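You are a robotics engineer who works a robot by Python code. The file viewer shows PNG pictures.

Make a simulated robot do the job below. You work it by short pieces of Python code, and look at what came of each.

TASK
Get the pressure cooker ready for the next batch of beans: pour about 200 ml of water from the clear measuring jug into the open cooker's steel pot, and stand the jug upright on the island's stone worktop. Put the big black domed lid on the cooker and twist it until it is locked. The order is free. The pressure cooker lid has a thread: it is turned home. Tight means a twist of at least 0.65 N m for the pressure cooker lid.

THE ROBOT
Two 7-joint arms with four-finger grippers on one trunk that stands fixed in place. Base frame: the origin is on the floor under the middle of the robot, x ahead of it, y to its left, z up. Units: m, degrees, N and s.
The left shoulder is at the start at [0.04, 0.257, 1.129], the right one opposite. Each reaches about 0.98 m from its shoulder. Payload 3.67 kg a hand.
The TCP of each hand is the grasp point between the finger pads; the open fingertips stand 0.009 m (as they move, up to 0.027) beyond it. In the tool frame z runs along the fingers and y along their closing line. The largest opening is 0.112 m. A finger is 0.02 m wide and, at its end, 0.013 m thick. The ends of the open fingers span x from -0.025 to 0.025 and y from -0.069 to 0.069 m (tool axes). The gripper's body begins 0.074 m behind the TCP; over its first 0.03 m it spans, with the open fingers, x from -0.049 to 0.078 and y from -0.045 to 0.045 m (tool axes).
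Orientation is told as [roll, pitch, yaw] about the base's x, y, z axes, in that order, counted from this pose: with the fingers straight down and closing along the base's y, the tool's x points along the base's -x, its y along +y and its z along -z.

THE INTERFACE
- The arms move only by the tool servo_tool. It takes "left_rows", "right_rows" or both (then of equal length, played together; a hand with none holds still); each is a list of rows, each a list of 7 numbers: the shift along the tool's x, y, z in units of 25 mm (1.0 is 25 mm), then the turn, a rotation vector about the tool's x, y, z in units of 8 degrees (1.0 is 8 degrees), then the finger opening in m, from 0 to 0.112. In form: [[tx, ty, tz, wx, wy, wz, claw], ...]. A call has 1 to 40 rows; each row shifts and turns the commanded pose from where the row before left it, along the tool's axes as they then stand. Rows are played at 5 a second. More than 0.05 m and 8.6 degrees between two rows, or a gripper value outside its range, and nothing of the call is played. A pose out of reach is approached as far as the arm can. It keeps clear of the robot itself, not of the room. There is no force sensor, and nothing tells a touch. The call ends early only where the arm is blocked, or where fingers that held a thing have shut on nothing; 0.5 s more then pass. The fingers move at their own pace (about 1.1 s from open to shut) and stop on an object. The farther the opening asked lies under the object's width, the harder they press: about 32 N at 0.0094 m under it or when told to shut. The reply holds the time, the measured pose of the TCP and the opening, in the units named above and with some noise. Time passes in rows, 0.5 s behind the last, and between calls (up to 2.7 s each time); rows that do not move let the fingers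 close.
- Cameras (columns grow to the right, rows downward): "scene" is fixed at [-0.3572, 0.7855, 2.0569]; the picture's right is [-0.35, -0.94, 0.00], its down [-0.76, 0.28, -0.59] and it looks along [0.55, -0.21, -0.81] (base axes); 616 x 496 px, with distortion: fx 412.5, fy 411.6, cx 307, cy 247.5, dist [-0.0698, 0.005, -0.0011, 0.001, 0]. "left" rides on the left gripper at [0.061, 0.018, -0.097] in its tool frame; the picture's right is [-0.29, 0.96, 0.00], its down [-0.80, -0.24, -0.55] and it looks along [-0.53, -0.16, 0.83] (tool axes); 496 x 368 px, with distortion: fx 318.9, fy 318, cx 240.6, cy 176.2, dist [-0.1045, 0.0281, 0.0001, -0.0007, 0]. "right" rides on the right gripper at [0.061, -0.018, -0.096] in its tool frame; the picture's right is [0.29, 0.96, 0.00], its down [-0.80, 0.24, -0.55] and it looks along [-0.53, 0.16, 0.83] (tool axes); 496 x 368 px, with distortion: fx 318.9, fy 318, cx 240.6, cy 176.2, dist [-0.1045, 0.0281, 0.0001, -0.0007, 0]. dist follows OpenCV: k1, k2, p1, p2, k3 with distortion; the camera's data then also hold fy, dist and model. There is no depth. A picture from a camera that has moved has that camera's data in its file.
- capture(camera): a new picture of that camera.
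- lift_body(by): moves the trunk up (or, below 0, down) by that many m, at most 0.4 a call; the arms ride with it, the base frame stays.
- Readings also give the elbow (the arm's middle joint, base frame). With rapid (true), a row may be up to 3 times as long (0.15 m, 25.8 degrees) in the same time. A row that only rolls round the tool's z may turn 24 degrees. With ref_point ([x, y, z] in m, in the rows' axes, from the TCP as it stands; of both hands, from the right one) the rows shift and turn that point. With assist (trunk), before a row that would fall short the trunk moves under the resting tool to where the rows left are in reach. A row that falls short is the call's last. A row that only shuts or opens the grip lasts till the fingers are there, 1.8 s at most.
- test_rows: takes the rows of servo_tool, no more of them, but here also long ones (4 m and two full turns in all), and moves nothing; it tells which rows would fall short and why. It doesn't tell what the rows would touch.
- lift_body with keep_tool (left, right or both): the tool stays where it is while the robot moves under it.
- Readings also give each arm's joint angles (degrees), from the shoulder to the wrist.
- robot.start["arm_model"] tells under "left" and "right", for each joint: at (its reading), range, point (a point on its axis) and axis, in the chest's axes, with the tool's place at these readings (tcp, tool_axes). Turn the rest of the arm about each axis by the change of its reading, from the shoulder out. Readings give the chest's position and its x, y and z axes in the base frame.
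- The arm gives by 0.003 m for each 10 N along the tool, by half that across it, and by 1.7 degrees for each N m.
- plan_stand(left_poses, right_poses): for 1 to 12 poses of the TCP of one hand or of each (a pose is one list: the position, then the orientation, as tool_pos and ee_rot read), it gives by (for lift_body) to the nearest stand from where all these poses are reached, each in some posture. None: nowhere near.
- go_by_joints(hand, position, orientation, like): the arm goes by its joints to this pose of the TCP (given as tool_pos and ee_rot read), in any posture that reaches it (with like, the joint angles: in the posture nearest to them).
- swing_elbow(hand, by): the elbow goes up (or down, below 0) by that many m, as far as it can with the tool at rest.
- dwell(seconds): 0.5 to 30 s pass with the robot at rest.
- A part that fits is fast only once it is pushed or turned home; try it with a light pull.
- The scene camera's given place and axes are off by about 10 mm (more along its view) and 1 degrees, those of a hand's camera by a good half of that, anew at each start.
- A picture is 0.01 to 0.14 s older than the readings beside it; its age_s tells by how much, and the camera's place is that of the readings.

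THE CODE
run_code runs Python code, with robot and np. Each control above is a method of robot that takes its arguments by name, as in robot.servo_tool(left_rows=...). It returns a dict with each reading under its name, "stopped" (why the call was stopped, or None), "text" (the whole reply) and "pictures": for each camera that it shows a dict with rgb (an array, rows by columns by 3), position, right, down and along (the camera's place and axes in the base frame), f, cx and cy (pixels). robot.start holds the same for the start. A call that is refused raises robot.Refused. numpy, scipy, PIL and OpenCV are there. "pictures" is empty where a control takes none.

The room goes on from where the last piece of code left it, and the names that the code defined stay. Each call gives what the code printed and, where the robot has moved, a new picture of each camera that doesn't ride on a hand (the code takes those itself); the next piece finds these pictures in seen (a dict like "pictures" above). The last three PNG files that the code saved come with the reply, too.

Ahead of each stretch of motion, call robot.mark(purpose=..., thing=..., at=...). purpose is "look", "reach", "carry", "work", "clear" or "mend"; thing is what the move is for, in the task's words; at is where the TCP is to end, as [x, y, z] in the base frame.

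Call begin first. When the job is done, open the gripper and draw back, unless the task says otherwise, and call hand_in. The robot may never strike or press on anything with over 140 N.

Request:
begin()

```text
The code runs in /workdir/runs/start0.
clock: 0.0
left_tool_pos: [0.4491, 0.5397, 1.3485]
left_ee_rot: [-0.1, 0.0, 0.1]
left_opening: 0.112
left_joint angles: [-5.4, 135.3, 20.9, 66.6, 130.4, -115.3, -2.9]
left_elbow: [0.0969, 0.4971, 1.3849]
right_tool_pos: [0.3512, 0.0229, 1.3984]
right_ee_rot: [0.0, 0.1, 0.0]
right_opening: 0.112
right_joint angles: [148.7, 13.6, -90.8, 73.1, -35.4, 115.1, -107.7]
right_elbow: [0.2188, -0.31, 1.4277]
trunk travel left (down, up): [-0.249, 0.265]
chest position: [0.0041, 0.0027, 1.1288]
chest axes: [[1.0, 0.0002, -0.0033], [-0.0002, 1.0, -0.002], [0.0033, 0.002, 1.0]]
at 0 s; pictures: scene
```

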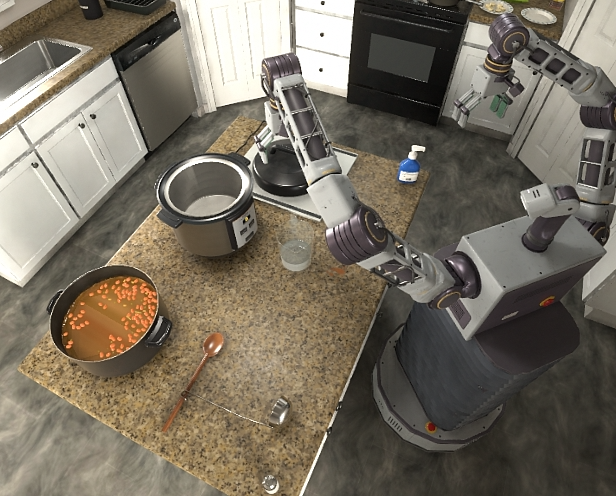

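```python
import json, cv2
from PIL import Image
s=robot.start
for k,v in s.items():
    if k not in('pictures','text'): print(k,v)
def save(p,name,scale=2,crop=None):
    im=Image.fromarray(np.asarray(p['rgb']).astype(np.uint8))
    if crop: im=im.crop(crop)
    im=im.resize((int(im.width*scale),int(im.height*scale)),Image.LANCZOS)
    im.save(name)
P0={}
for c in ['scene','left','right']:
    r=robot.capture(camera=c)
    p=r['pictures'][c]; P0[c]=p
    print(c,{k:v for k,v in p.items() if k!='rgb'})
    save(p,c+'0.png',2)
```

```text
stopped None
clock 0.0
left_tool_pos [0.4491, 0.5397, 1.3485]
left_ee_rot [-0.1, 0.0, 0.1]
left_opening 0.112
left_joint angles [-5.4, 135.3, 20.9, 66.6, 130.4, -115.3, -2.9]
left_elbow [0.0969, 0.4971, 1.3849]
right_tool_pos [0.3512, 0.0229, 1.3984]
right_ee_rot [0.0, 0.1, 0.0]
right_opening 0.112
right_joint angles [148.7, 13.6, -90.8, 73.1, -35.4, 115.1, -107.7]
right_elbow [0.2188, -0.31, 1.4277]
trunk travel left (down, up) [-0.249, 0.265]
chest position [0.0041, 0.0027, 1.1288]
chest axes [[1.0, 0.0002, -0.0033], [-0.0002, 1.0, -0.002], [0.0033, 0.002, 1.0]]
arm_model {'left': {'at': [-5.36, 135.32, 20.86, 66.62, 130.37, -115.28, -2.94], 'range': [[-66.0, 170.0], [-23.0, 147.0], [-147.0, 147.0], [2.0, 144.0], [-164.0, 164.0], [-115.0, 115.0], [-172.0, 172.0]], 'point': [[0.0363, 0.1789, 0.0014], [0.0363, 0.2543, 0.0015], [0.043, 0.3283, 0.0764], [0.0896, 0.4928, 0.2562], [0.1944, 0.5227, 0.3305], [0.4391, 0.5352, 0.448], [0.4394, 0.5353, 0.393]], 'axis': [[0.0, -1.0, -0.002], [0.9959, 0.0002, -0.0902], [-0.0641, -0.7017, -0.7095], [0.2953, 0.6658, -0.6852], [-0.9004, -0.0458, -0.4326], [0.0521, -0.9986, -0.0027], [-0.006, -0.003, 1.0]], 'slides': [False, False, False, False, False, False, False], 'tcp': [0.4404, 0.5358, 0.2265], 'tool_axes':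 [[-1.0, -0.0008, -0.006], [-0.0008, 1.0, 0.003], [0.006, 0.003, -1.0]]}, 'right': {'at': [148.69, 13.62, -90.8, 73.14, -35.37, 115.11, -107.73], 'range': [[-66.0, 170.0], [-23.0, 147.0], [-147.0, 147.0], [2.0, 144.0], [-164.0, 164.0], [-115.0, 115.0], [-172.0, 172.0]], 'point': [[0.0363, -0.1833, 0.0007], [0.0363, -0.2588, 0.0005], [0.0892, -0.2838, 0.0882], [0.2171, -0.3107, 0.2991], [0.2664, -0.2171, 0.3779], [0.3408, 0.0168, 0.4944], [0.3411, 0.017, 0.4394]], 'axis': [[0.0, -1.0, -0.002], [0.8561, 0.001, -0.5168], [0.5023, -0.2371, 0.8315], [-0.8543, 0.0126, 0.5196], [0.2737, 0.8608, 0.429], [-0.9524, 0.3048, -0.004], [0.0054, 0.0038, -1.0]], 'slides': [False, False, False, False, False, False, False], 'tcp': [0.342, 0.0176, 0.2729], 'tool_axes': [[-1.0, 0.0002, -0.0054], [0.0002, 1.0, 0.0038], [0.0054, 0.0038, -1.0]]}}
scene {'position': array([-0.3572,  0.7855,  2.0569]), 'right': array([-0.3505, -0.9366,  0.    ]), 'down': array([-0.7582,  0.2838, -0.587 ]), 'along': array([ 0.5498, -0.2058, -0.8096]), 'f': 412.5, 'cx': 307.0, 'cy': 247.5, 'fy': 411.6, 'dist': array([-0.0698,  0.005 , -0.0011,  0.001 ,  0.    ]), 'model': 'radial', 'age_s': 0.041}
left {'position': array([0.3883, 0.5596, 1.4459]), 'right': array([ 0.2868,  0.958 , -0.001 ]), 'down': array([ 0.7978, -0.2383,  0.5538]), 'along': array([ 0.5303, -0.1596, -0.8327]), 'f': 318.9, 'cx': 240.6, 'cy': 176.2, 'fy': 318.0, 'dist': array([-1.045e-01,  2.810e-02,  1.000e-04, -7.000e-04,  0.000e+00]), 'model': 'radial', 'age_s': 0.036}
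right {'position': array([0.2915, 0.0055, 1.4954]), 'right': array([-2.90e-01,  9.57e-01, -1.00e-04]), 'down': array([0.7974, 0.2416, 0.553 ]), 'along': array([ 0.5293,  0.1602, -0.8332]), 'f': 318.9, 'cx': 240.6, 'cy': 176.2, 'fy': 318.0, 'dist': array([-1.045e-01,  2.810e-02,  1.000e-04, -7.000e-04,  0.000e+00]), 'model': 'radial', 'age_s': 0.041}
at 0 s; pictures: scene0.png, left0.png, right0.png
```

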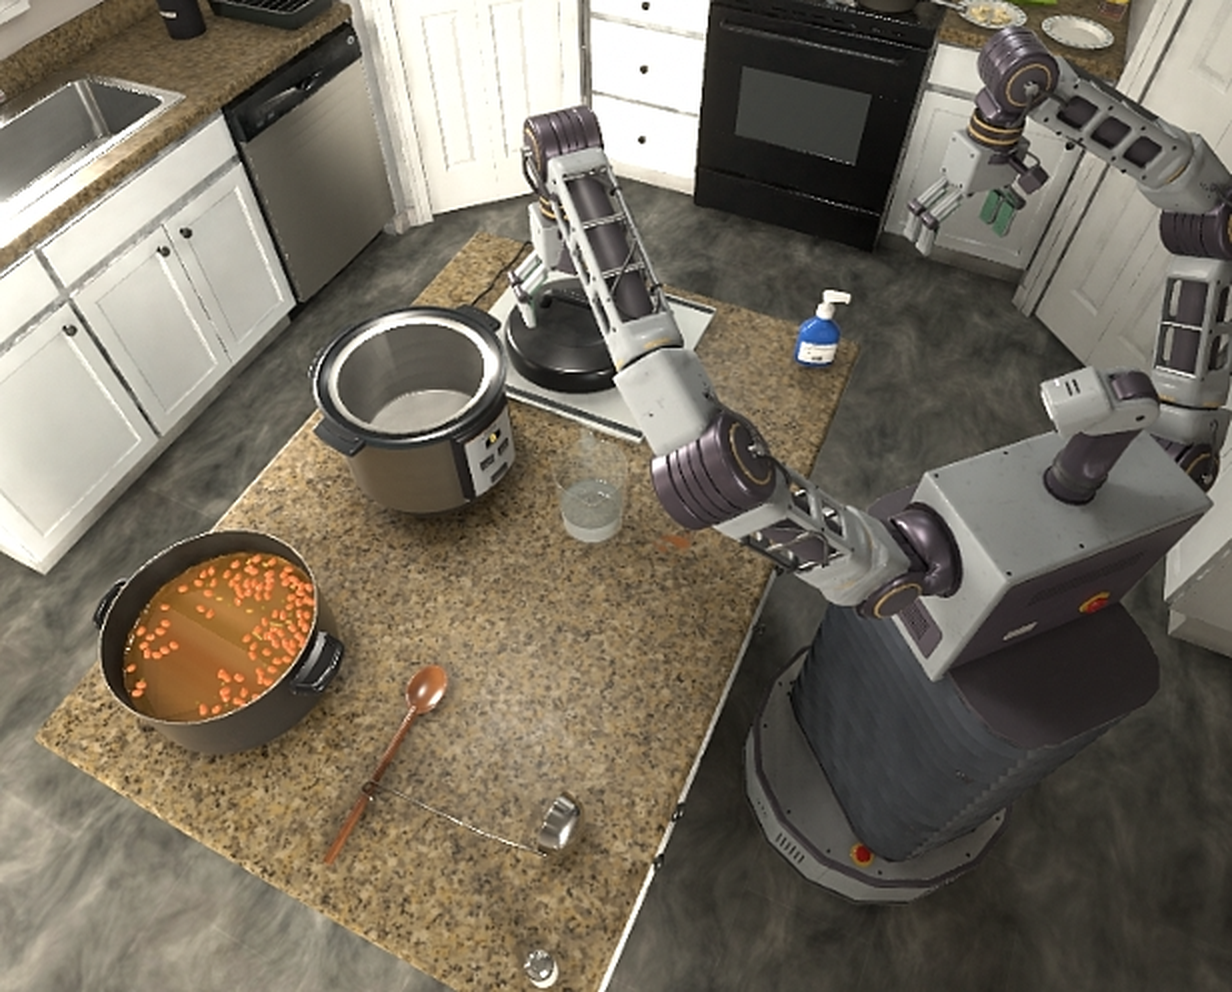

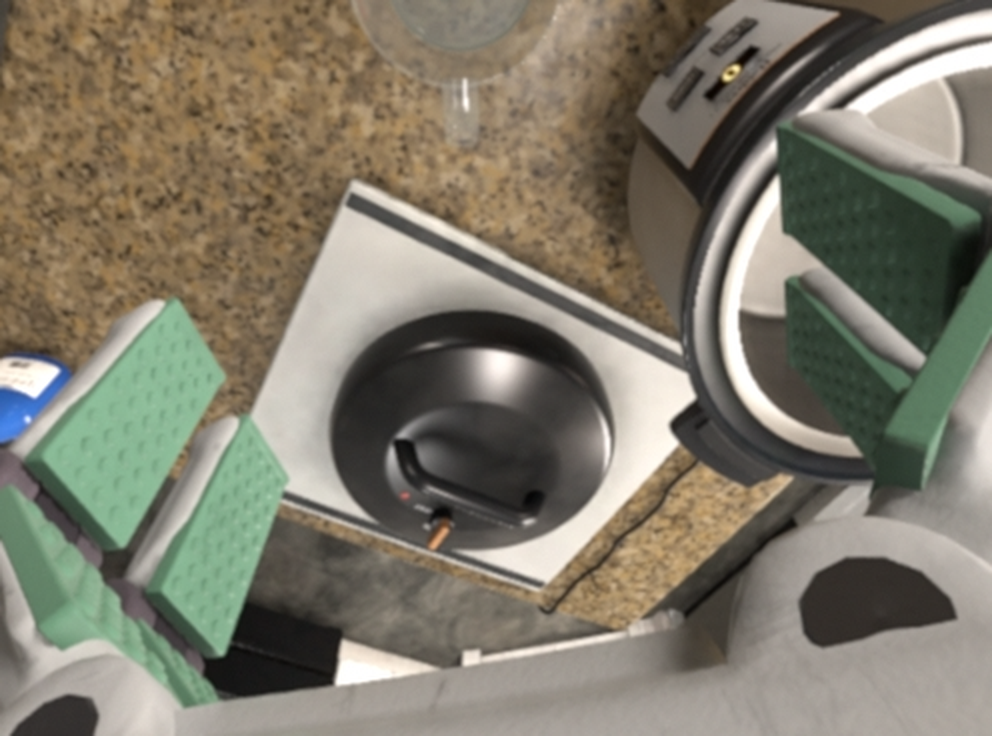

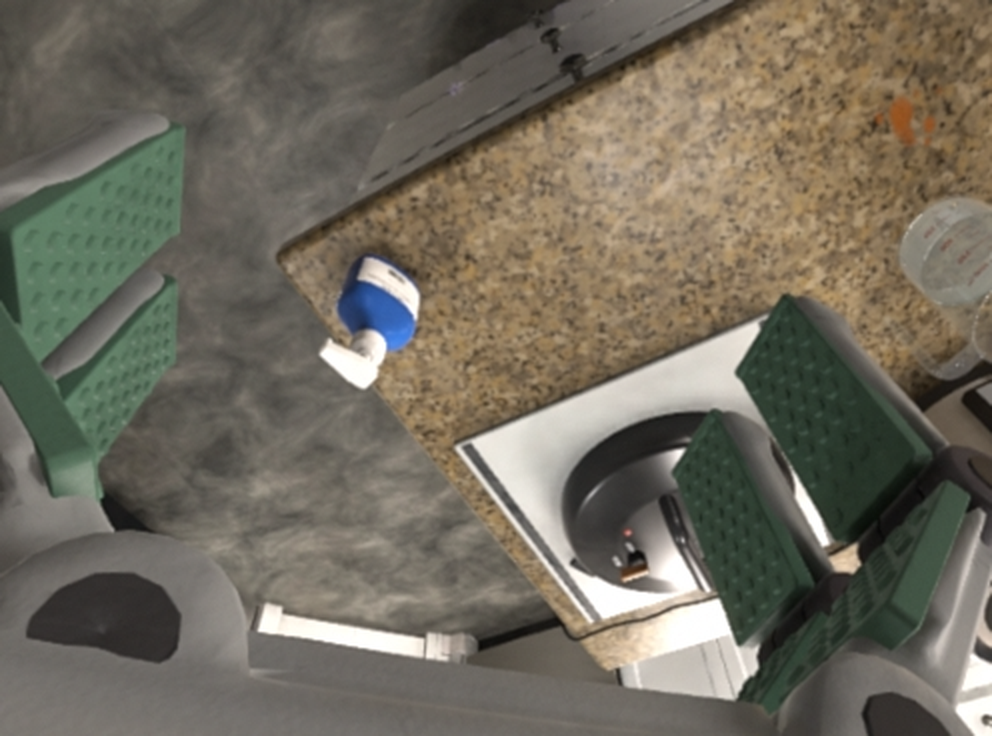

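```python
from scipy.spatial.transform import Rotation as Rot
from scipy.optimize import least_squares
np.set_printoptions(precision=4,suppress=True)
def KD(p): return np.array([[p['f'],0,p['cx']],[0,p['fy'],p['cy']],[0,0,1.]]),np.array(p['dist'],float)
def RC(p): return np.array([p['right'],p['down'],p['along']],float)
def ray(p,uv):
    K,D=KD(p)
    n=cv2.undistortPointsIter(np.array([[uv]],float),K,D,None,None,(3,100,1e-10))[0,0]
    d=RC(p).T@np.array([n[0],n[1],1]); return np.array(p['position'],float),d/np.linalg.norm(d)
def atz(p,uv,z):
    o,d=ray(p,uv); return o+d*(z-o[2])/d[2]
def proj(p,X):
    K,D=KD(p); X=np.atleast_2d(np.array(X,float))
    Y=(X-p['position'])@RC(p).T
    return cv2.projectPoints(Y,np.zeros(3),np.zeros(3),K,D)[0][:,0]
def tri(*obs):
    A=np.zeros((3,3));b=np.zeros(3);rs=[]
    for p,uv in obs:
        o,d=ray(p,uv);M=np.eye(3)-np.outer(d,d);A+=M;b+=M@o;rs.append((o,M))
    X=np.linalg.solve(A,b)
    return X,[round(float(np.linalg.norm(M@(X-o))),4) for o,M in rs]
from PIL import ImageDraw
def zoom(p,name,crop,scale=6,curves=None,grid=10,gain=None):
    a=np.asarray(p['rgb']).astype(np.uint8)
    if gain: a=(255*(a/255.)**gain).astype(np.uint8)
    im=Image.fromarray(a).crop(crop); im=im.resize((int(im.width*scale),int(im.height*scale)),Image.BICUBIC)
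    d=ImageDraw.Draw(im)
    T=lambda uv:((uv[0]-crop[0]+.5)*scale,(uv[1]-crop[1]+.5)*scale)
    if grid:
        for u in range((crop[0]//grid+1)*grid,crop[2],grid):
            x=T((u,0))[0]; d.line([(x,0),(x,6)],fill=(255,255,0)); d.text((x-8,8),str(u),fill=(255,255,0))
        for v in range((crop[1]//grid+1)*grid,crop[3],grid):
            y=T((0,v))[1]; d.line([(0,y),(6,y)],fill=(255,255,0)); d.text((8,y-5),str(v),fill=(255,255,0))
    cols=[(255,0,0),(0,255,255),(0,255,0),(255,0,255),(255,255,0),(60,60,255)]
    for i,c in enumerate(curves or []):
        for uv in proj(p,c):
            x,y=T(uv); d.ellipse([x-1,y-1,x+1,y+1],fill=cols[i%6])
    im.save(name)
zoom(P0['scene'],'a.png',(260,200,340,285),12)
zoom(P0['scene'],'b.png',(145,120,330,270),6)
zoom(P0['right'],'c.png',(420,80,496,210),8)
```

```text
at 0 s; pictures: a.png, b.png, c.png
```

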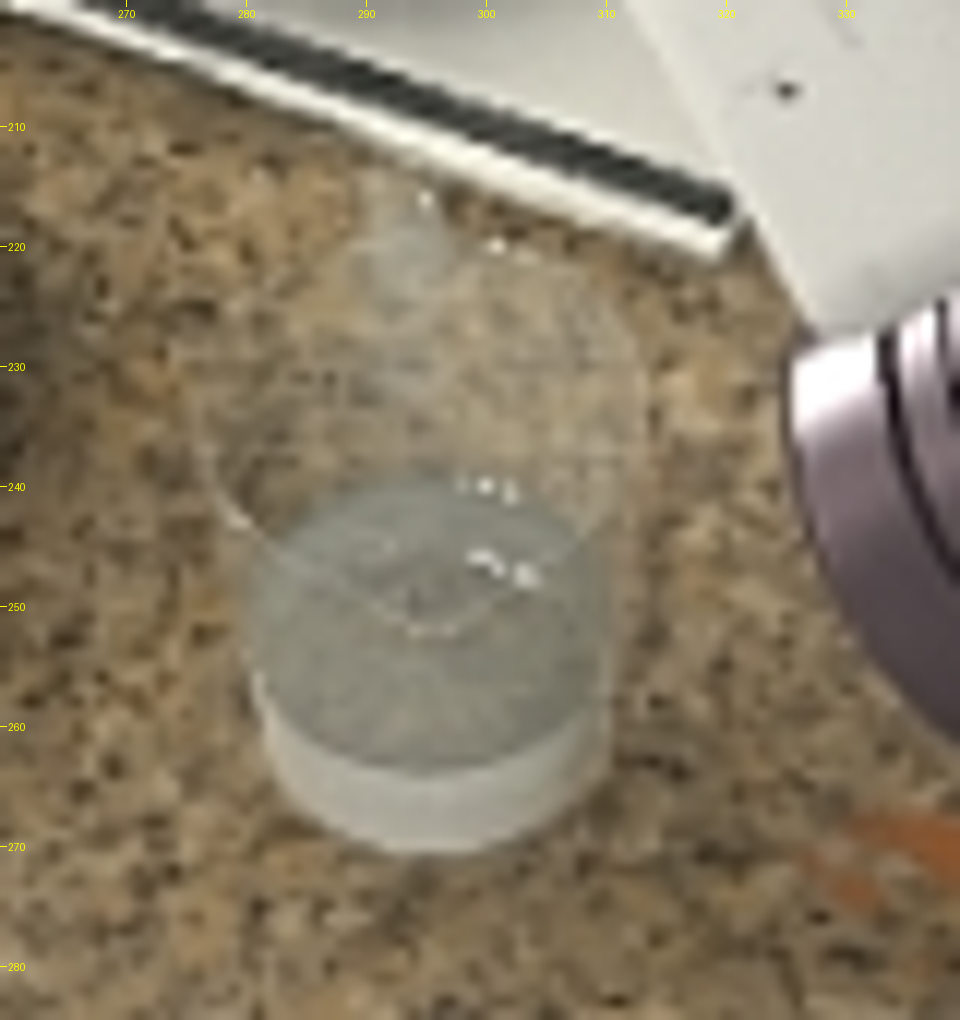

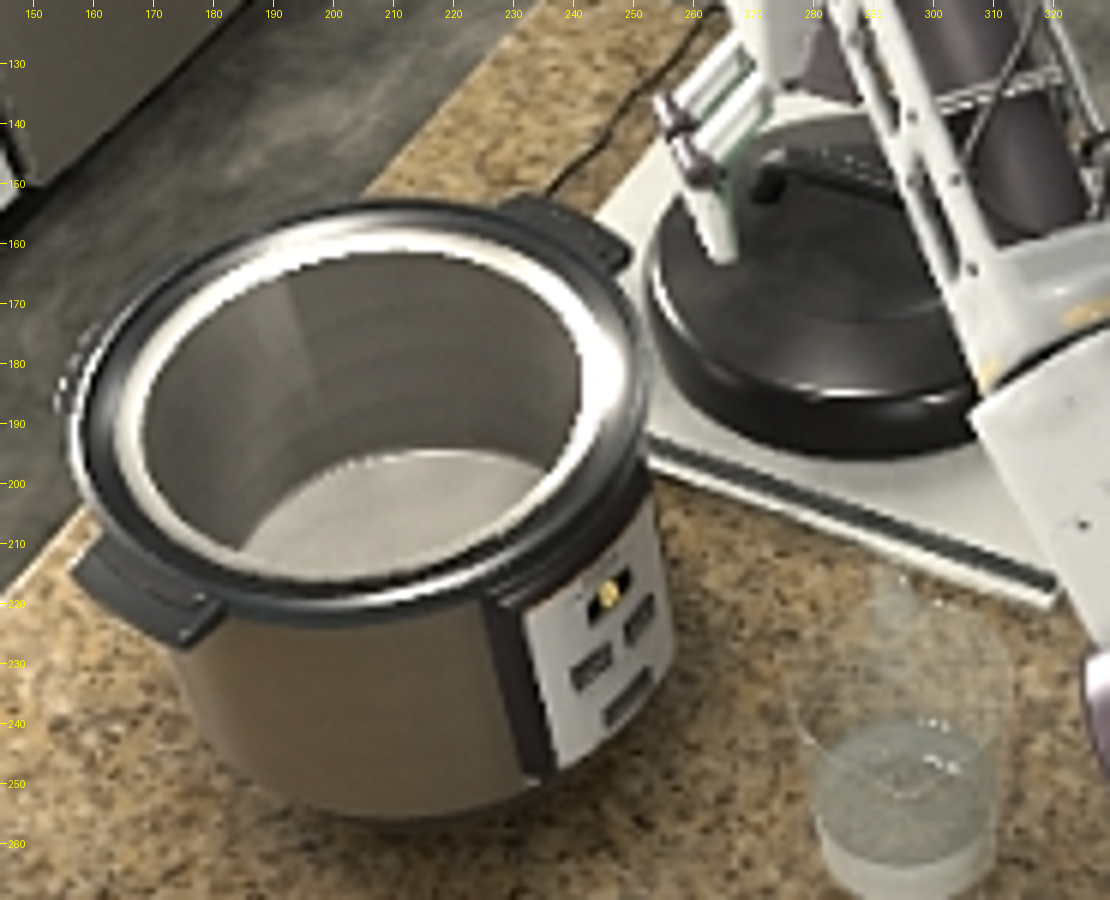

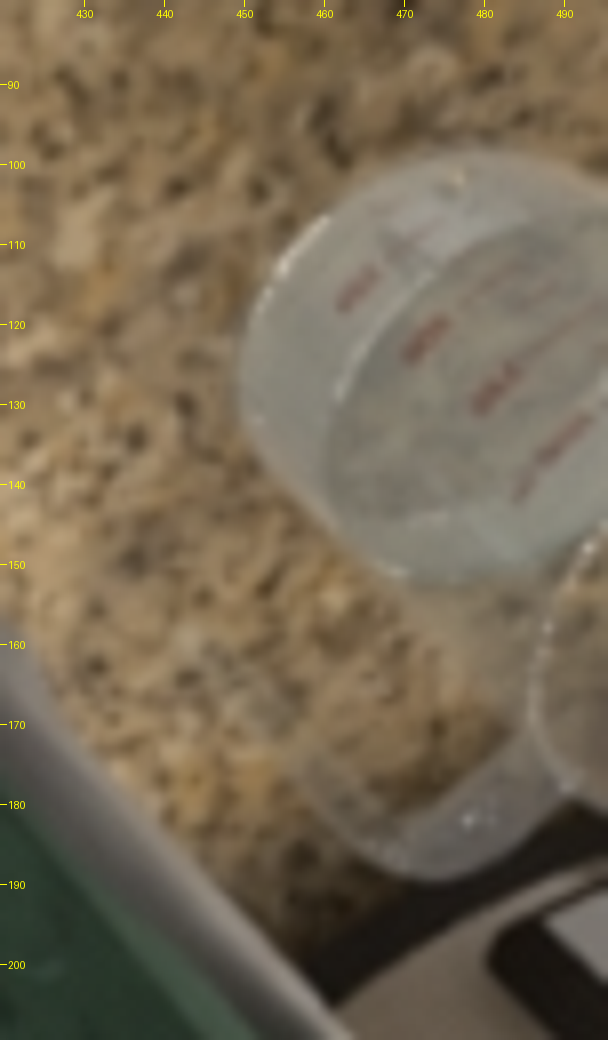

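```python
def cap(c,n=8):
    ps=[robot.capture(camera=c)['pictures'][c] for _ in range(n)]
    p=dict(ps[-1]); p['rgb']=np.mean([np.asarray(q['rgb'],float) for q in ps],0).round().astype(np.uint8)
    for k in ('position','right','down','along'): p[k]=np.mean([q[k] for q in ps],0)
    return p
for c in P0: P0[c]=cap(c,8)
zoom(P0['left'],'a.png',(160,0,300,110),8)
zoom(P0['left'],'b.png',(120,80,360,320),5)
zoom(P0['right'],'c.png',(210,140,430,345),5)
```

```text
at 0 s; pictures: a.png, b.png, c.png
```

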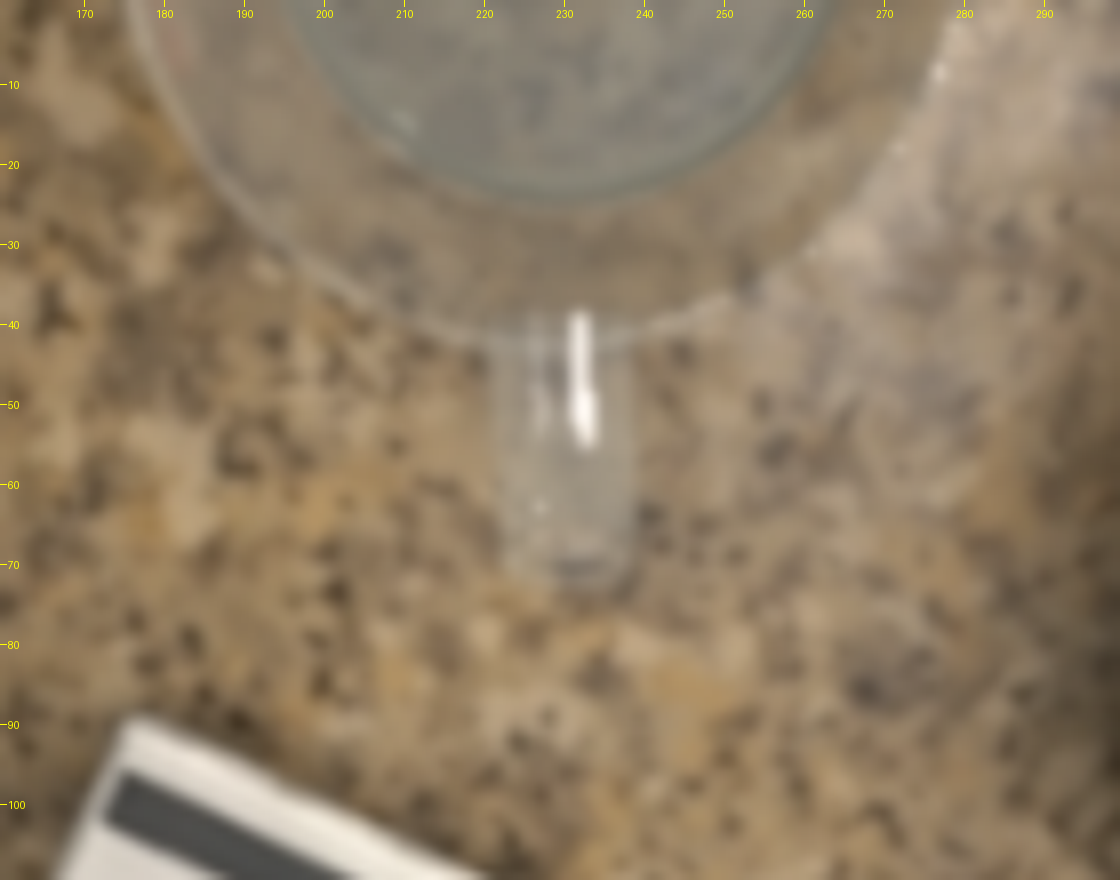

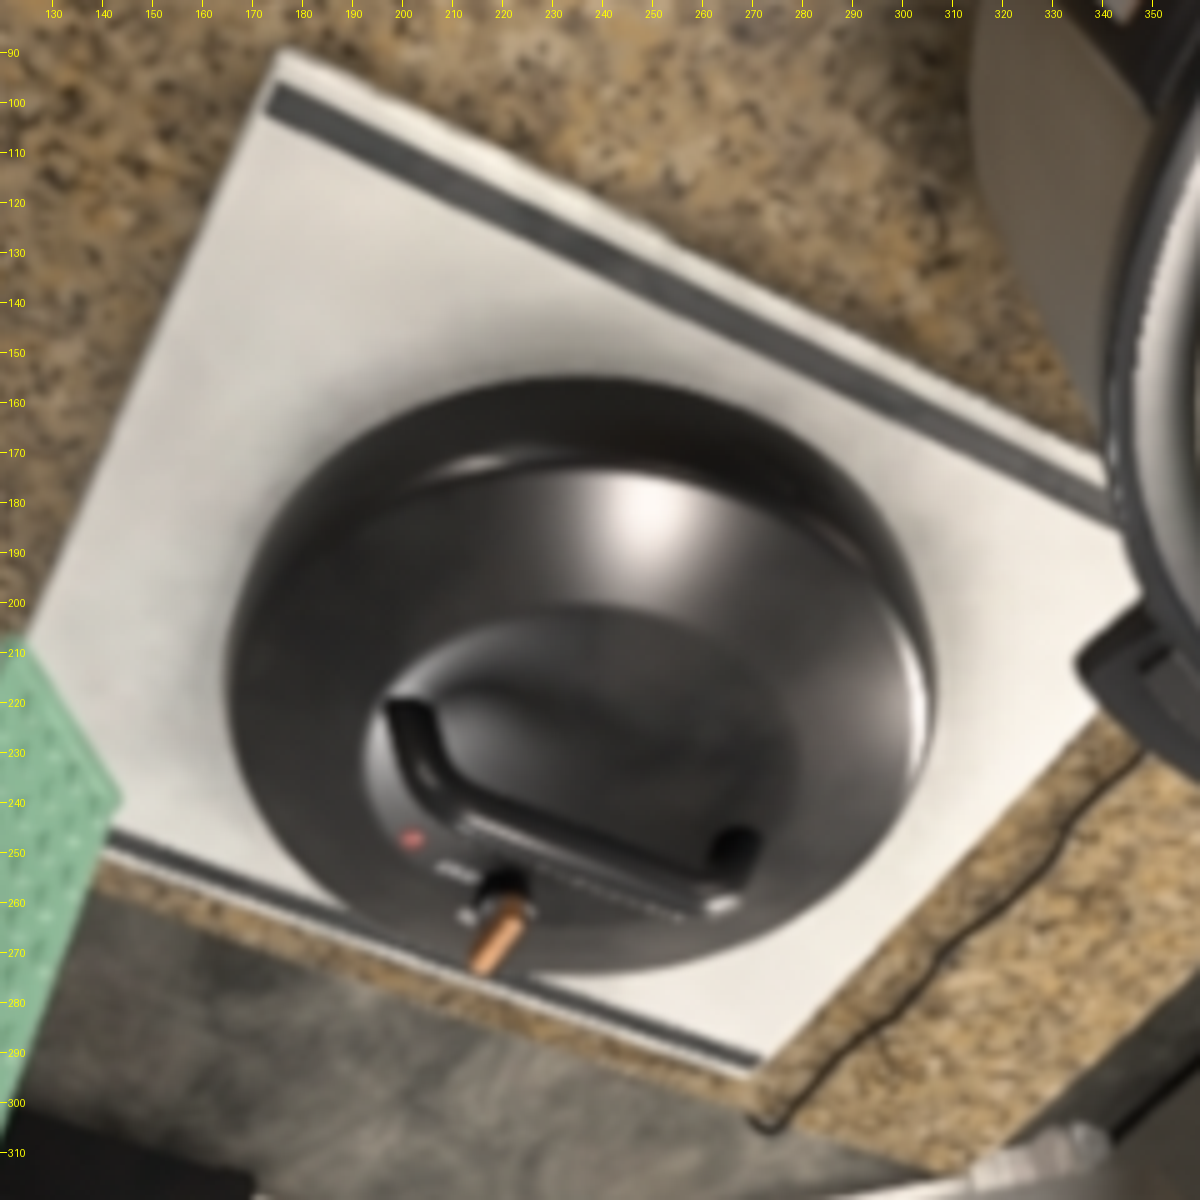

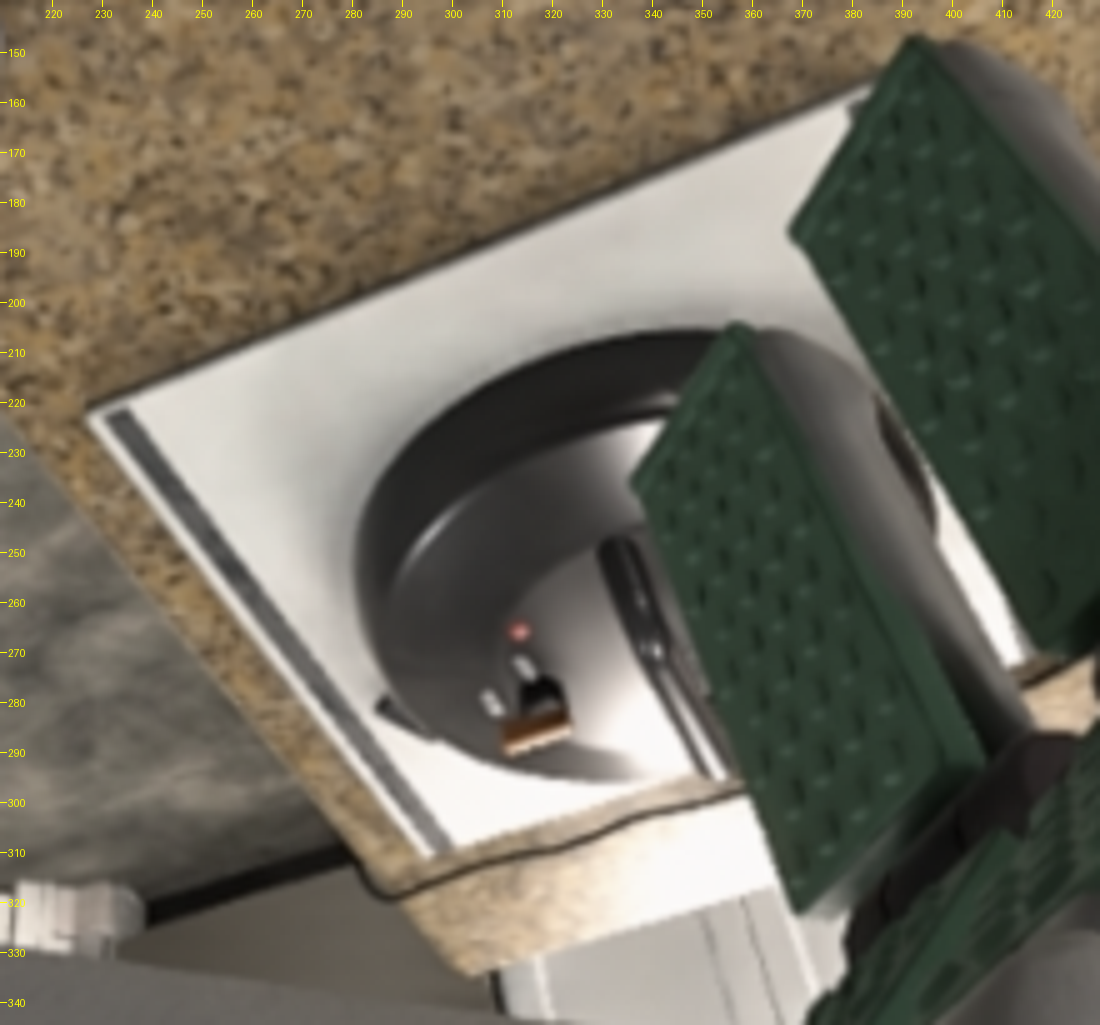

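```python
S,L,R=P0['scene'],P0['left'],P0['right']
print('mat corner near-left',tri((S,(319.5,221.3)),(L,(176,89))))
print('mat far right',tri((L,(269.5,295.5)),(R,(295,311))))
print('table far right',tri((L,(311,314.5)),(R,(303.5,334.5))))
print('table far right S',tri((S,(238,116)),(R,(303.5,334.5))))
print('red',tri((L,(202,247.3)),(R,(313.3,265.7))))
print('mat near right',tri((S,(357.5,153.5)),(R,(227,222))))
print('table near right',tri((S,(429.5,172)),(R,(138,128))))
print('stain',tri((S,(339,270)),(R,(451,60))))
print('lever end',tri((L,(215.5,273.5)),(R,(311,289.5))))
def rect(p,z,x0,x1,y0,y1,res=0.001):
    xs=np.arange(x1,x0,-res);ys=np.arange(y1,y0,-res)
    X,Y=np.meshgrid(xs,ys,indexing='ij')
    uv=proj(p,np.c_[X.ravel(),Y.ravel(),np.full(X.size,z)]).reshape(X.shape+(2,)).astype(np.float32)
    return cv2.remap(p['rgb'],uv[...,0],uv[...,1],cv2.INTER_CUBIC)
```

```text
mat corner near-left (array([0.5284, 0.4013, 0.8934]), [0.0039, 0.0039])
mat far right (array([1.0971, 0.4253, 0.9245]), [0.0076, 0.0076])
table far right (array([1.2328, 0.5159, 0.9163]), [0.0079, 0.0079])
table far right S (array([1.2426, 0.5247, 0.8973]), [0.0031, 0.0031])
red (array([0.8191, 0.3474, 0.9862]), [0.0053, 0.0053])
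mat near right (array([0.806 , 0.1263, 0.9041]), [0.0008, 0.0008])
table near right (array([ 0.63  , -0.1223,  0.8744]), [0.0006, 0.0006])
stain (array([0.3024, 0.424 , 0.901 ]), [0.0011, 0.0011])
lever end (array([0.8718, 0.36  , 1.015 ]), [0.0052, 0.0052])
at 0 s; pictures: none, as the robot has not moved
```

```python
ext=(0.1,1.3,-0.2,1.1)
ims=[rect(p,0.90,*ext,res=0.002) for p in (S,L,R)]
Image.fromarray(np.hstack(ims)).save('a.png')
```

```text
at 0 s; pictures: a.png
```

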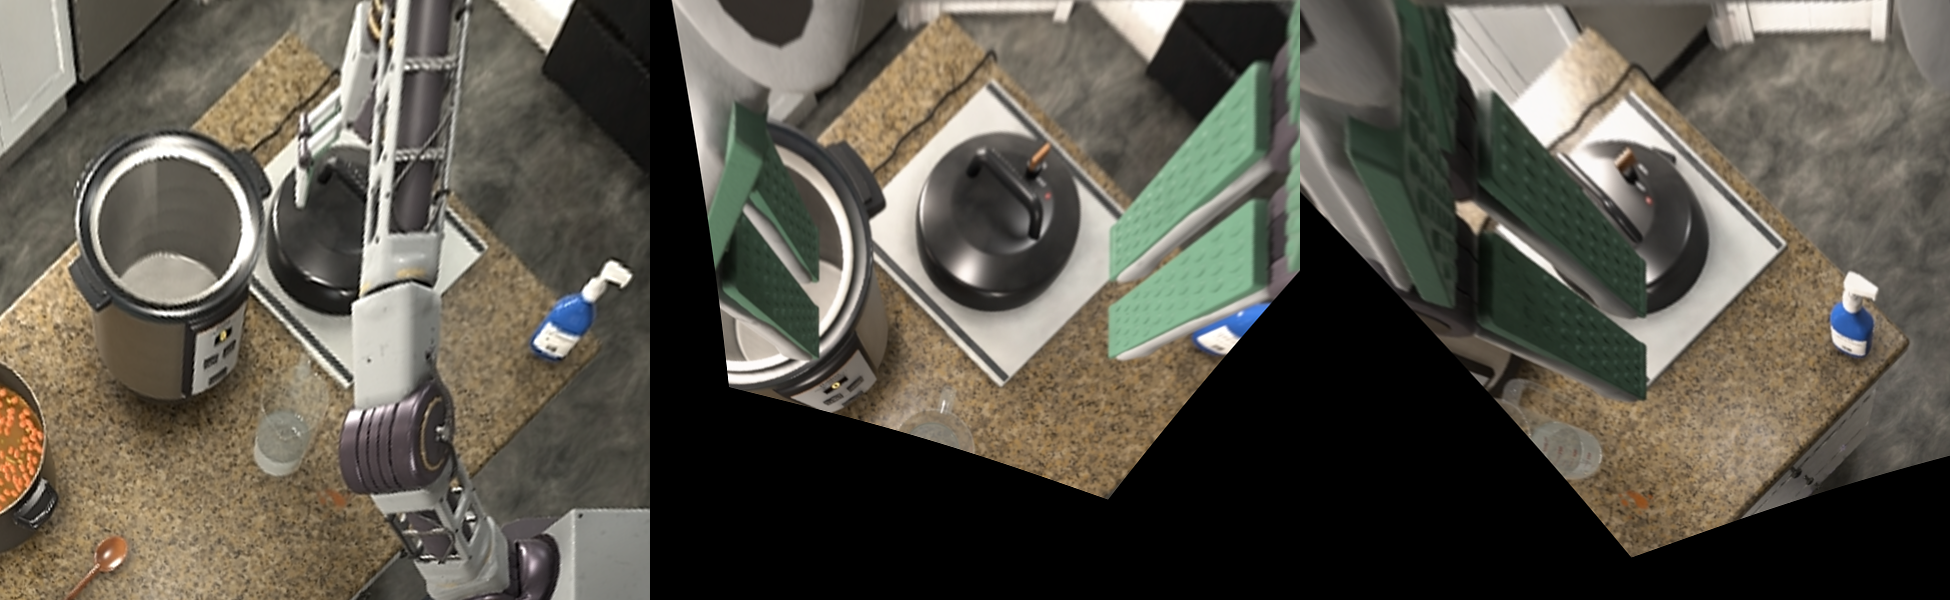

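```python
def gray(a):
    g=cv2.cvtColor(a,cv2.COLOR_RGB2GRAY).astype(np.float32)
    return cv2.GaussianBlur(g,(0,0),1.2)-cv2.GaussianBlur(g,(0,0),8)
def match(pa,pb,z,ext,res=0.001,half=28,srch=30,step=30,thr=0.55):
    A0=rect(pa,z,*ext,res=res);B0=rect(pb,z,*ext,res=res)
    A=gray(A0);B=gray(B0); out=[]
    def stone(I):
        I=I.astype(float); r,g,b=I[...,0],I[...,1],I[...,2]
        return ((r>g)&(g>b)&(r-b>12)&(r>40)).astype(np.float32)
    MA,MB=stone(A0),stone(B0)
    for i in range(half+srch,A.shape[0]-half-srch,step):
        for j in range(half+srch,A.shape[1]-half-srch,step):
            if MA[i-half:i+half+1,j-half:j+half+1].mean()<0.9 or MB[i-half:i+half+1,j-half:j+half+1].mean()<0.8: continue
            T=A[i-half:i+half+1,j-half:j+half+1]
            if T.std()<2.5: continue
            W=B[i-half-srch:i+half+srch+1,j-half-srch:j+half+srch+1]
            C=cv2.matchTemplate(W,T,cv2.TM_CCOEFF_NORMED)
            k=np.unravel_index(C.argmax(),C.shape)
            if C.max()<thr or min(k)==0 or max(k)==2*srch: continue
            sub=lambda a,b,c:0.5*(a-c)/(a-2*b+c)
            di=k[0]-srch+sub(C[k[0]-1,k[1]],C[k],C[k[0]+1,k[1]]);dj=k[1]-srch+sub(C[k[0],k[1]-1],C[k],C[k[0],k[1]+1])
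            Xa=[ext[1]-i*res,ext[3]-j*res,z];Xb=[ext[1]-(i+di)*res,ext[3]-(j+dj)*res,z]
            out.append((proj(pa,Xa)[0],proj(pb,Xb)[0],C.max(),np.array(Xa),np.array(Xb)-Xa))
    return out
S['cam']='scene';L['cam']='left';R['cam']='right'
M={}
for n,(a,b) in dict(SL=(S,L),SR=(S,R),LR=(L,R)).items():
    M[n]=(a,b,match(a,b,0.90,ext))
    print(n,len(M[n][2]))
    for m in M[n][2][::3]: print(round(float(m[2]),2),m[3][:2],m[4][:2])
```

```text
SL 68
0.61 [1.242 0.562] [0.0197 0.0105]
0.9 [1.092 0.682] [0.0282 0.    ]
0.88 [1.062 0.682] [0.0271 0.0001]
0.93 [1.062 0.592] [ 0.0283 -0.0028]
0.81 [1.032 0.622] [ 0.0263 -0.0019]
0.88 [1.032 0.532] [ 0.0273 -0.0038]
0.79 [0.672 0.592] [ 0.0086 -0.0018]
0.9 [0.612 0.592] [ 0.0098 -0.0038]
0.93 [0.612 0.412] [0.017 0.006]
0.88 [0.582 0.532] [ 0.0092 -0.0054]
0.88 [0.552 0.592] [ 0.0082 -0.0041]
0.67 [0.552 0.502] [ 0.009  -0.0063]
0.9 [0.552 0.112] [ 0.0111 -0.0193]
0.85 [0.522 0.622] [ 0.0068 -0.0038]
0.84 [0.522 0.532] [ 0.0077 -0.0056]
0.86 [0.522 0.442] [ 0.0056 -0.0067]
0.92 [0.522 0.112] [ 0.0096 -0.019 ]
0.85 [0.492 0.622] [ 0.006  -0.0035]
0.85 [0.492 0.442] [ 0.0071 -0.0076]
0.88 [0.492 0.112] [ 0.0086 -0.0188]
0.58 [0.462 0.172] [ 0.0078 -0.0171]
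0.69 [0.432 0.472] [ 0.0059 -0.008 ]
0.82 [0.432 0.142] [ 0.0069 -0.0171]
SR 114
0.61 [1.212 0.592] [-0.0151  0.0189]
0.82 [1.182 0.532] [0.0076 0.0026]
0.57 [1.182 0.442] [-0.0116  0.023 ]
0.85 [1.152 0.502] [0.008  0.0023]
0.6 [1.152 0.052] [-0.001 -0.013]
0.82 [1.122 0.502] [0.0095 0.0029]
0.58 [1.092 0.502] [0.0077 0.0045]
0.8 [1.032 0.562] [0.0069 0.003 ]
0.86 [0.762 0.112] [ 0.0098 -0.0056]
0.91 [0.732 0.112] [ 0.009  -0.0057]
0.86 [0.702 0.172] [ 0.0076 -0.005 ]
0.87 [0.702 0.082] [ 0.0088 -0.0064]
0.91 [0.672 0.112] [ 0.0077 -0.0064]
0.87 [0.642 0.142] [ 0.0067 -0.0061]
0.83 [0.612 0.202] [ 0.0054 -0.0059]
0.88 [0.612 0.112] [ 0.0067 -0.0066]
0.83 [0.582 0.172] [ 0.0052 -0.0062]
0.91 [0.582 0.082] [ 0.0061 -0.0074]
0.91 [0.552 0.142] [ 0.0052 -0.0067]
0.89 [0.552 0.052] [ 0.006  -0.0081]
0.77 [0.522 0.622] [-0.0022 -0.0012]
0.81 [0.522 0.172] [ 0.0041 -0.0067]
0.89 [0.522 0.082] [ 0.005  -0.0078]
0.81 [0.492 0.622] [-0.0029 -0.0014]
0.71 [0.492 0.532] [-0.0014 -0.0023]
0.89 [0.492 0.142] [ 0.0037 -0.007 ]
0.84 [0.492 0.052] [ 0.0046 -0.0093]
0.77 [0.462 0.442] [-0.0003 -0.0032]
0.88 [0.462 0.112] [ 0.0038 -0.0079]
0.66 [0.432 0.442] [-0.001  -0.0037]
0.81 [0.432 0.112] [ 0.0028 -0.0086]
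0.83 [0.402 0.142] [ 0.0022 -0.0082]
0.83 [0.372 0.472] [-0.0023 -0.0033]
0.95 [0.342 0.502] [-0.0032 -0.0033]
0.76 [0.312 0.502] [-0.0033 -0.0038]
0.85 [0.282 0.472] [-0.0037 -0.0047]
0.68 [0.282 0.382] [-0.0026 -0.0049]
0.96 [0.252 0.412] [-0.0035 -0.0051]
LR 128
0.64 [1.242 0.472] [ 0.019  -0.0168]
0.84 [1.242 0.352] [0.015  0.0018]
0.78 [1.212 0.472] [-0.028  0.009]
0.83 [1.182 0.562] [-0.0284  0.005 ]
0.85 [1.182 0.472] [-0.0246  0.0101]
0.73 [1.152 0.562] [-0.0263  0.0062]
0.91 [1.152 0.472] [-0.0225  0.0087]
0.57 [1.122 0.562] [-0.022   0.0054]
0.66 [1.122 0.472] [-0.0216  0.0112]
0.85 [1.062 0.562] [-0.02   0.007]
0.66 [1.002 0.232] [-0.0253  0.0174]
0.87 [0.672 0.232] [0.0019 0.0119]
0.76 [0.642 0.232] [-0.0078  0.0099]
0.97 [0.612 0.232] [-0.0075  0.0099]
0.97 [0.582 0.262] [-0.0071  0.0087]
0.9 [0.582 0.052] [-0.0055  0.0134]
0.83 [0.552 0.322] [-0.007   0.0075]
0.98 [0.552 0.232] [-0.0064  0.0091]
0.86 [0.552 0.142] [-0.0058  0.0109]
0.97 [0.552 0.052] [-0.005   0.0129]
0.77 [0.522 0.592] [-0.0089  0.0031]
0.98 [0.522 0.322] [-0.0067  0.007 ]
0.98 [0.522 0.232] [-0.006   0.0085]
0.97 [0.522 0.142] [-0.0051  0.0104]
0.79 [0.522 0.052] [-0.0047  0.012 ]
0.67 [0.492 0.562] [-0.0082  0.0031]
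0.98 [0.492 0.352] [-0.0064  0.0063]
0.97 [0.492 0.262] [-0.0058  0.0079]
0.96 [0.492 0.172] [-0.0049  0.0094]
0.86 [0.492 0.082] [-0.0042  0.0112]
0.99 [0.462 0.412] [-0.0067  0.005 ]
0.98 [0.462 0.322] [-0.0058  0.0064]
0.88 [0.462 0.232] [-0.0051  0.008 ]
0.94 [0.462 0.142] [-0.0044  0.0095]
0.99 [0.432 0.412] [-0.0063  0.0048]
0.98 [0.432 0.322] [-0.0056  0.0062]
0.82 [0.432 0.232] [-0.0048  0.0074]
0.94 [0.432 0.142] [-0.004   0.0092]
0.93 [0.402 0.352] [-0.0056  0.0054]
0.92 [0.402 0.262] [-0.0048  0.0067]
0.84 [0.402 0.172] [-0.0038  0.0082]
0.92 [0.372 0.262] [-0.0044  0.0064]
0.86 [0.372 0.172] [-0.0035  0.008 ]
at 0 s; pictures: none, as the robot has not moved
```

```python
R0=np.diag([-1.,1,-1])
def rpy2R(e): return Rot.from_euler('xyz',e,degrees=True).as_matrix()@R0
def R2rpy(Rm): return Rot.from_matrix(Rm@R0.T).as_euler('xyz',degrees=True)
def pose(r,h): return np.array(r[h+'_tool_pos'],float),rpy2R(r[h+'_ee_rot'])
tips=np.array([[x,y,0.009] for y in(-0.056,0.056) for x in(0.025,0.005,-0.005,-0.025)])
for h,p,n in(('left',L,'a.png'),('right',R,'b.png')):
    t,Rm=pose(robot.start,h)
    print(proj(p,t+tips@Rm.T))
    zoom(p,n,(40,40,440,270),4,curves=[t+tips@Rm.T],grid=20)
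```

```text
[[ 78.7558 144.8327]
 [104.5354 185.3556]
 [116.2262 203.424 ]
 [137.4322 235.7088]
 [376.3599  58.2333]
 [380.6154 112.3972]
 [382.2273 136.1887]
 [384.6741 178.1108]]
[[ 96.5778  53.2254]
 [ 92.9032 108.3453]
 [ 91.5537 132.5361]
 [ 89.5836 175.1286]
 [398.2973 141.7043]
 [372.5536 182.8006]
 [360.8826 201.1105]
 [339.7238 233.7995]]
at 0 s; pictures: a.png, b.png
```

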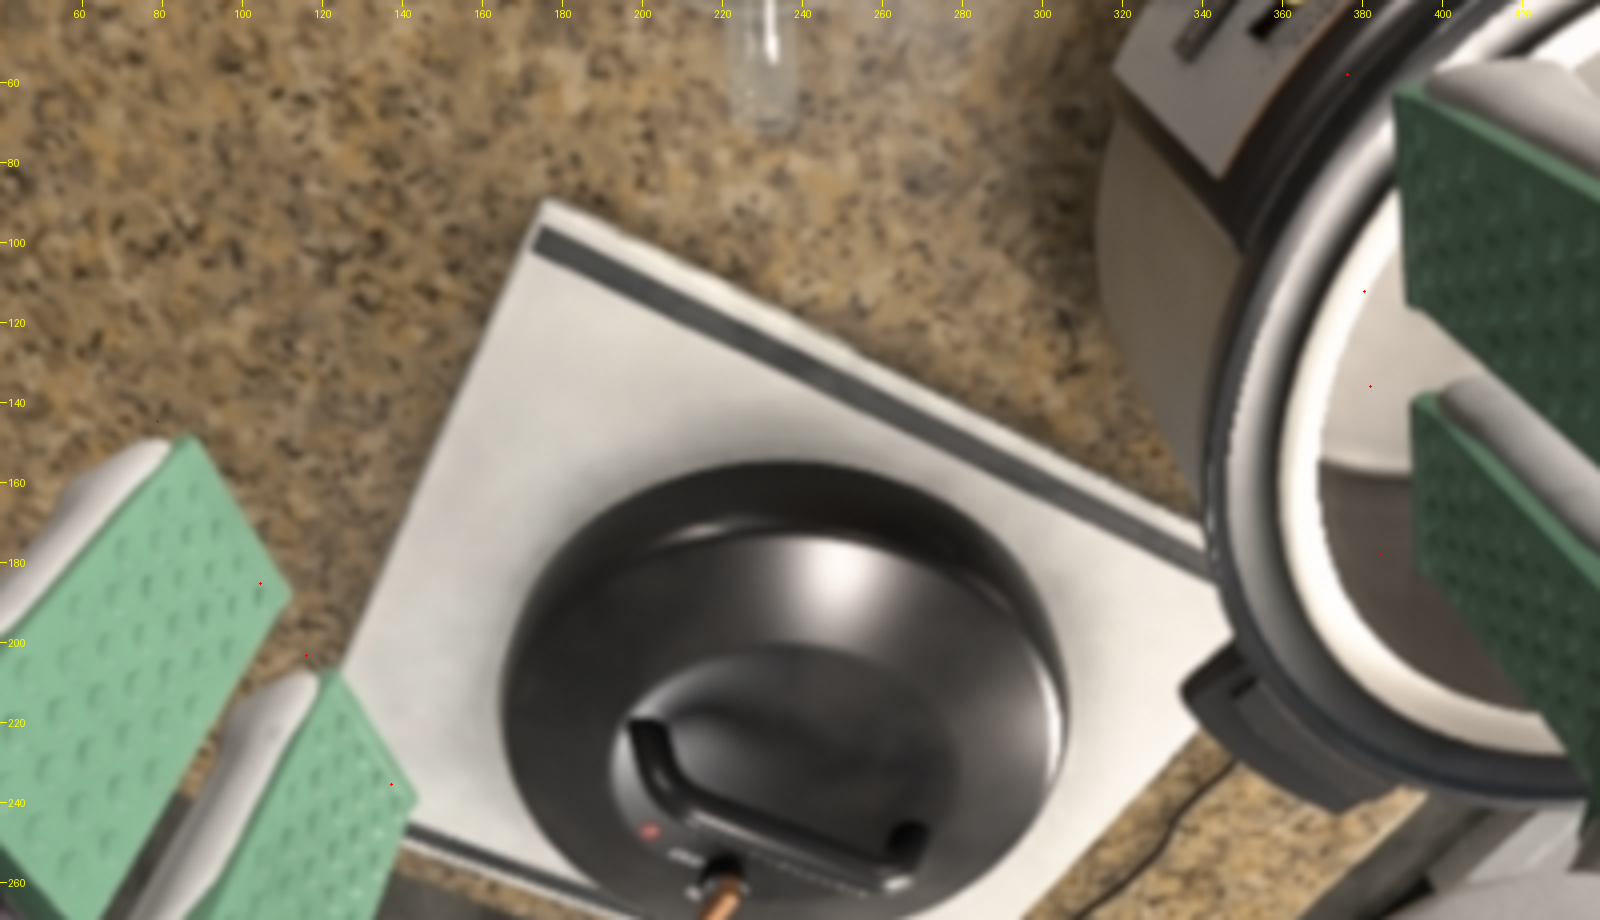

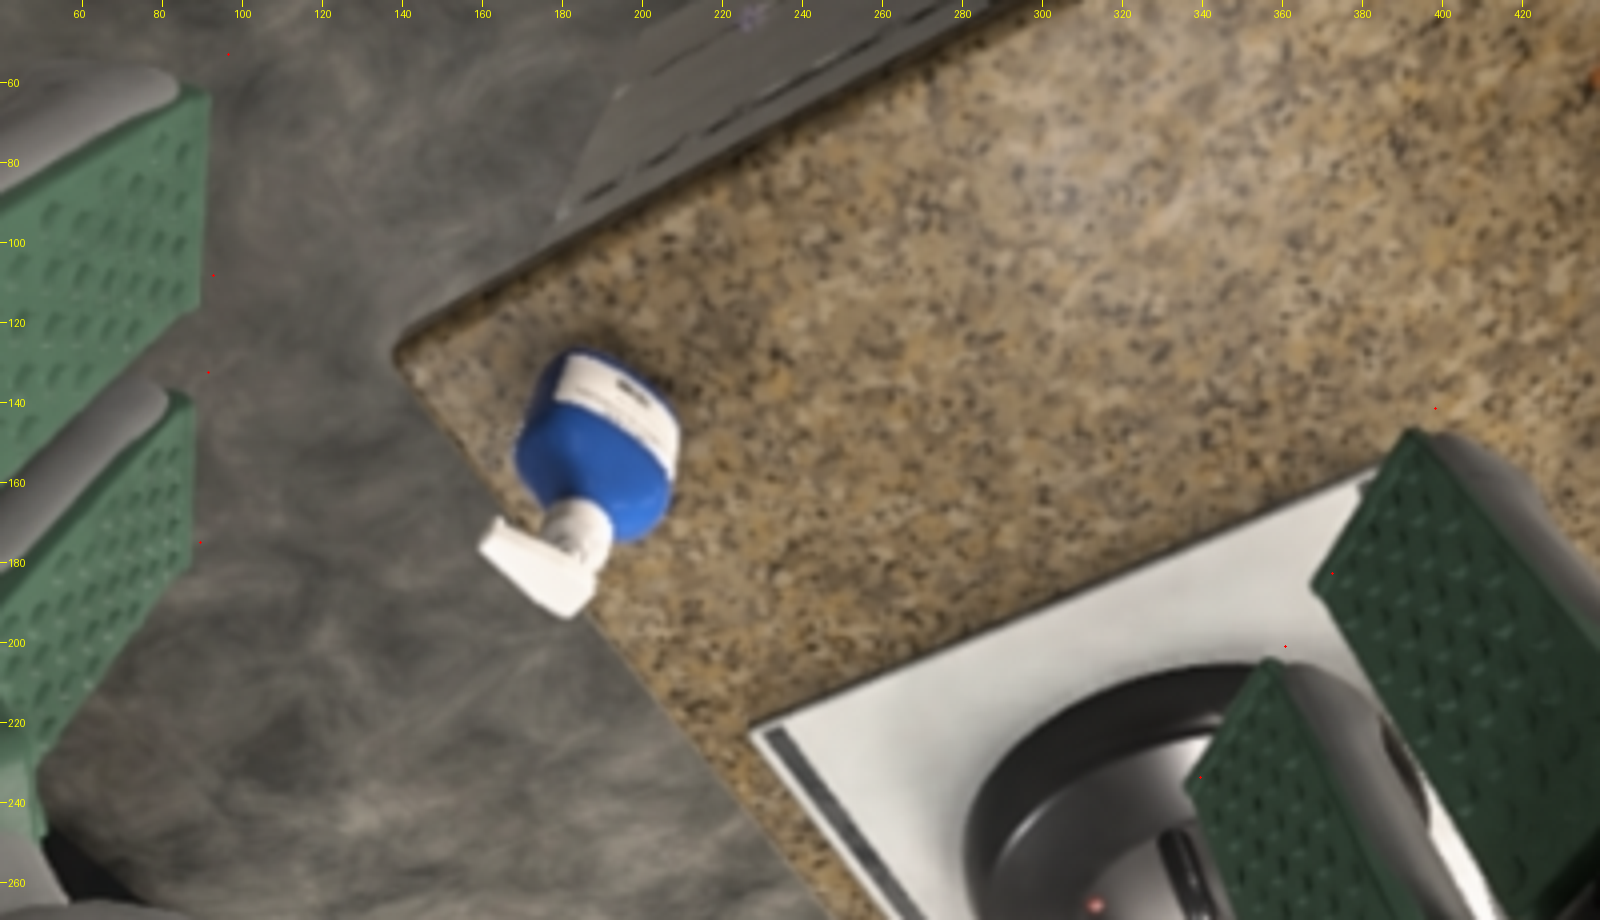

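```python
FT={'left':np.array([(87.5,148.3),(112.3,188),(123.5,207),(144,239.5),(388,62.5),(390.5,115),(392,140),(393.5,181.5)]),
    'right':np.array([(92,63),(89.5,116),(88,139.5),(87,181),(391.5,146.5),(367,185.5),(355.5,204.5),(335.5,236.5)])}
IDX={'scene':0,'left':6,'right':12}
def corr(p,x=None):
    x=XC if x is None else x
    e=x[IDX[p['cam']]:IDX[p['cam']]+6]; q=dict(p); Rc=RC(p)
    u,_,vt=np.linalg.svd(Rc);Rc=u@vt
    q['position']=p['position']+Rc.T@e[:3]
    Rn=Rot.from_rotvec(e[3:]).as_matrix().T@Rc
    q['right'],q['down'],q['along']=Rn
    return q
def rays(p,uv):
    K,D=KD(p)
    n=cv2.undistortPointsIter(np.array(uv,float).reshape(-1,1,2),K,D,None,None,(3,50,1e-10))[:,0]
    return np.c_[n,np.ones(len(n))]@RC(p)
def atzs(p,uv,z):
    d=rays(p,uv);o=p['position'];return o+d*((z-o[2])/d[:,2])[:,None]
def pack(a,b,ms,thr=0.75):
    ms=[m for m in ms if m[2]>thr]
    return (a,b,np.array([m[0] for m in ms]),np.array([m[1] for m in ms]))
PAIRS=[pack(*M[n]) for n in M]
def resid(x,ret=False):
    out=[];per=[]
    for a,b,ua,ub in PAIRS:
        e=proj(corr(b,x),atzs(corr(a,x),ua,x[18]))-ub
        per.append(np.linalg.norm(e,axis=1)); out.append(e.ravel()/0.6)
    for h,p in(('left',L),('right',R)):
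        t,Rm=pose(robot.start,h)
        tp=tips+np.c_[np.zeros(8),np.sign(tips[:,1])*x[19],np.full(8,x[20])]
        e=proj(corr(p,x),t+tp@Rm.T)-FT[h]; out.append(e.ravel()/1.0); per.append(np.linalg.norm(e,axis=1))
    sg=np.r_[.007,.007,.012,[np.radians(.7)]*3,[.004]*3,[np.radians(.45)]*3,[.004]*3,[np.radians(.45)]*3]
    out.append(x[:18]/sg); out.append(x[19:21]/0.001)
    return per if ret else np.concatenate(out)
x0=np.zeros(21);x0[18]=.9
sol=least_squares(resid,x0,loss='soft_l1',x_scale=0.01)
per=resid(sol.x,True)
PAIRS=[(a,b,ua[e<1.2],ub[e<1.2]) for (a,b,ua,ub),e in zip(PAIRS,per)]
sol=least_squares(resid,sol.x,x_scale=0.01);XC=sol.x
print([(len(e),round(np.median(e),2)) for e in resid(XC,True)])
cov=np.linalg.inv(sol.jac.T@sol.jac)
for k,i in IDX.items(): print(k,XC[i:i+3],np.degrees(XC[i+3:i+6]),np.sqrt(np.diag(cov))[i:i+3],np.degrees(np.sqrt(np.diag(cov))[i+3:i+6]))
print(XC[18:],np.sqrt(np.diag(cov))[18:])
```

```text
[(48, np.float64(0.12)), (78, np.float64(0.12)), (91, np.float64(0.08)), (8, np.float64(0.6)), (8, np.float64(0.33))]
scene [ 0.0072 -0.0012 -0.0121] [ 0.1824 -0.0672 -0.1342] [0.0022 0.0019 0.0021] [0.0597 0.0952 0.0547]
left [-0.0042 -0.      0.0001] [0.6293 0.2298 0.1285] [0.0003 0.0006 0.001 ] [0.0671 0.0936 0.0461]
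right [ 0.0019 -0.0025 -0.002 ] [-0.2203 -0.0187  0.4937] [0.0002 0.0006 0.001 ] [0.0534 0.0611 0.0761]
[0.9097 0.0003 0.0001] [0.0016 0.0003 0.0009]
at 0 s; pictures: none, as the robot has not moved
```

```python
Sc,Lc,Rc_=corr(S),corr(L),corr(R); ZT=XC[18]
print('red',tri((Lc,(202,247.3)),(Rc_,(313.3,265.7))))
print('lever end',tri((Lc,(215.5,273.5)),(Rc_,(311,289.5))))
print('mat far right',tri((Lc,(269.5,295.5)),(Rc_,(295,311))))
print('mat nl',tri((Sc,(319.5,221.3)),(Lc,(176,89))))
zoom(Sc,'a.png',(265,205,325,280),14,grid=5)
zoom(Sc,'b.png',(145,140,270,265),9)
zoom(Lc,'c.png',(300,0,496,260),5)
```

```text
red (array([0.8158, 0.3475, 0.986 ]), [0.0003, 0.0003])
lever end (array([0.8689, 0.3597, 1.0142]), [0.0002, 0.0002])
mat far right (array([1.097 , 0.425 , 0.9212]), [0.0007, 0.0007])
mat nl (array([0.5157, 0.405 , 0.9177]), [0.0, 0.0])
at 0 s; pictures: a.png, b.png, c.png
```

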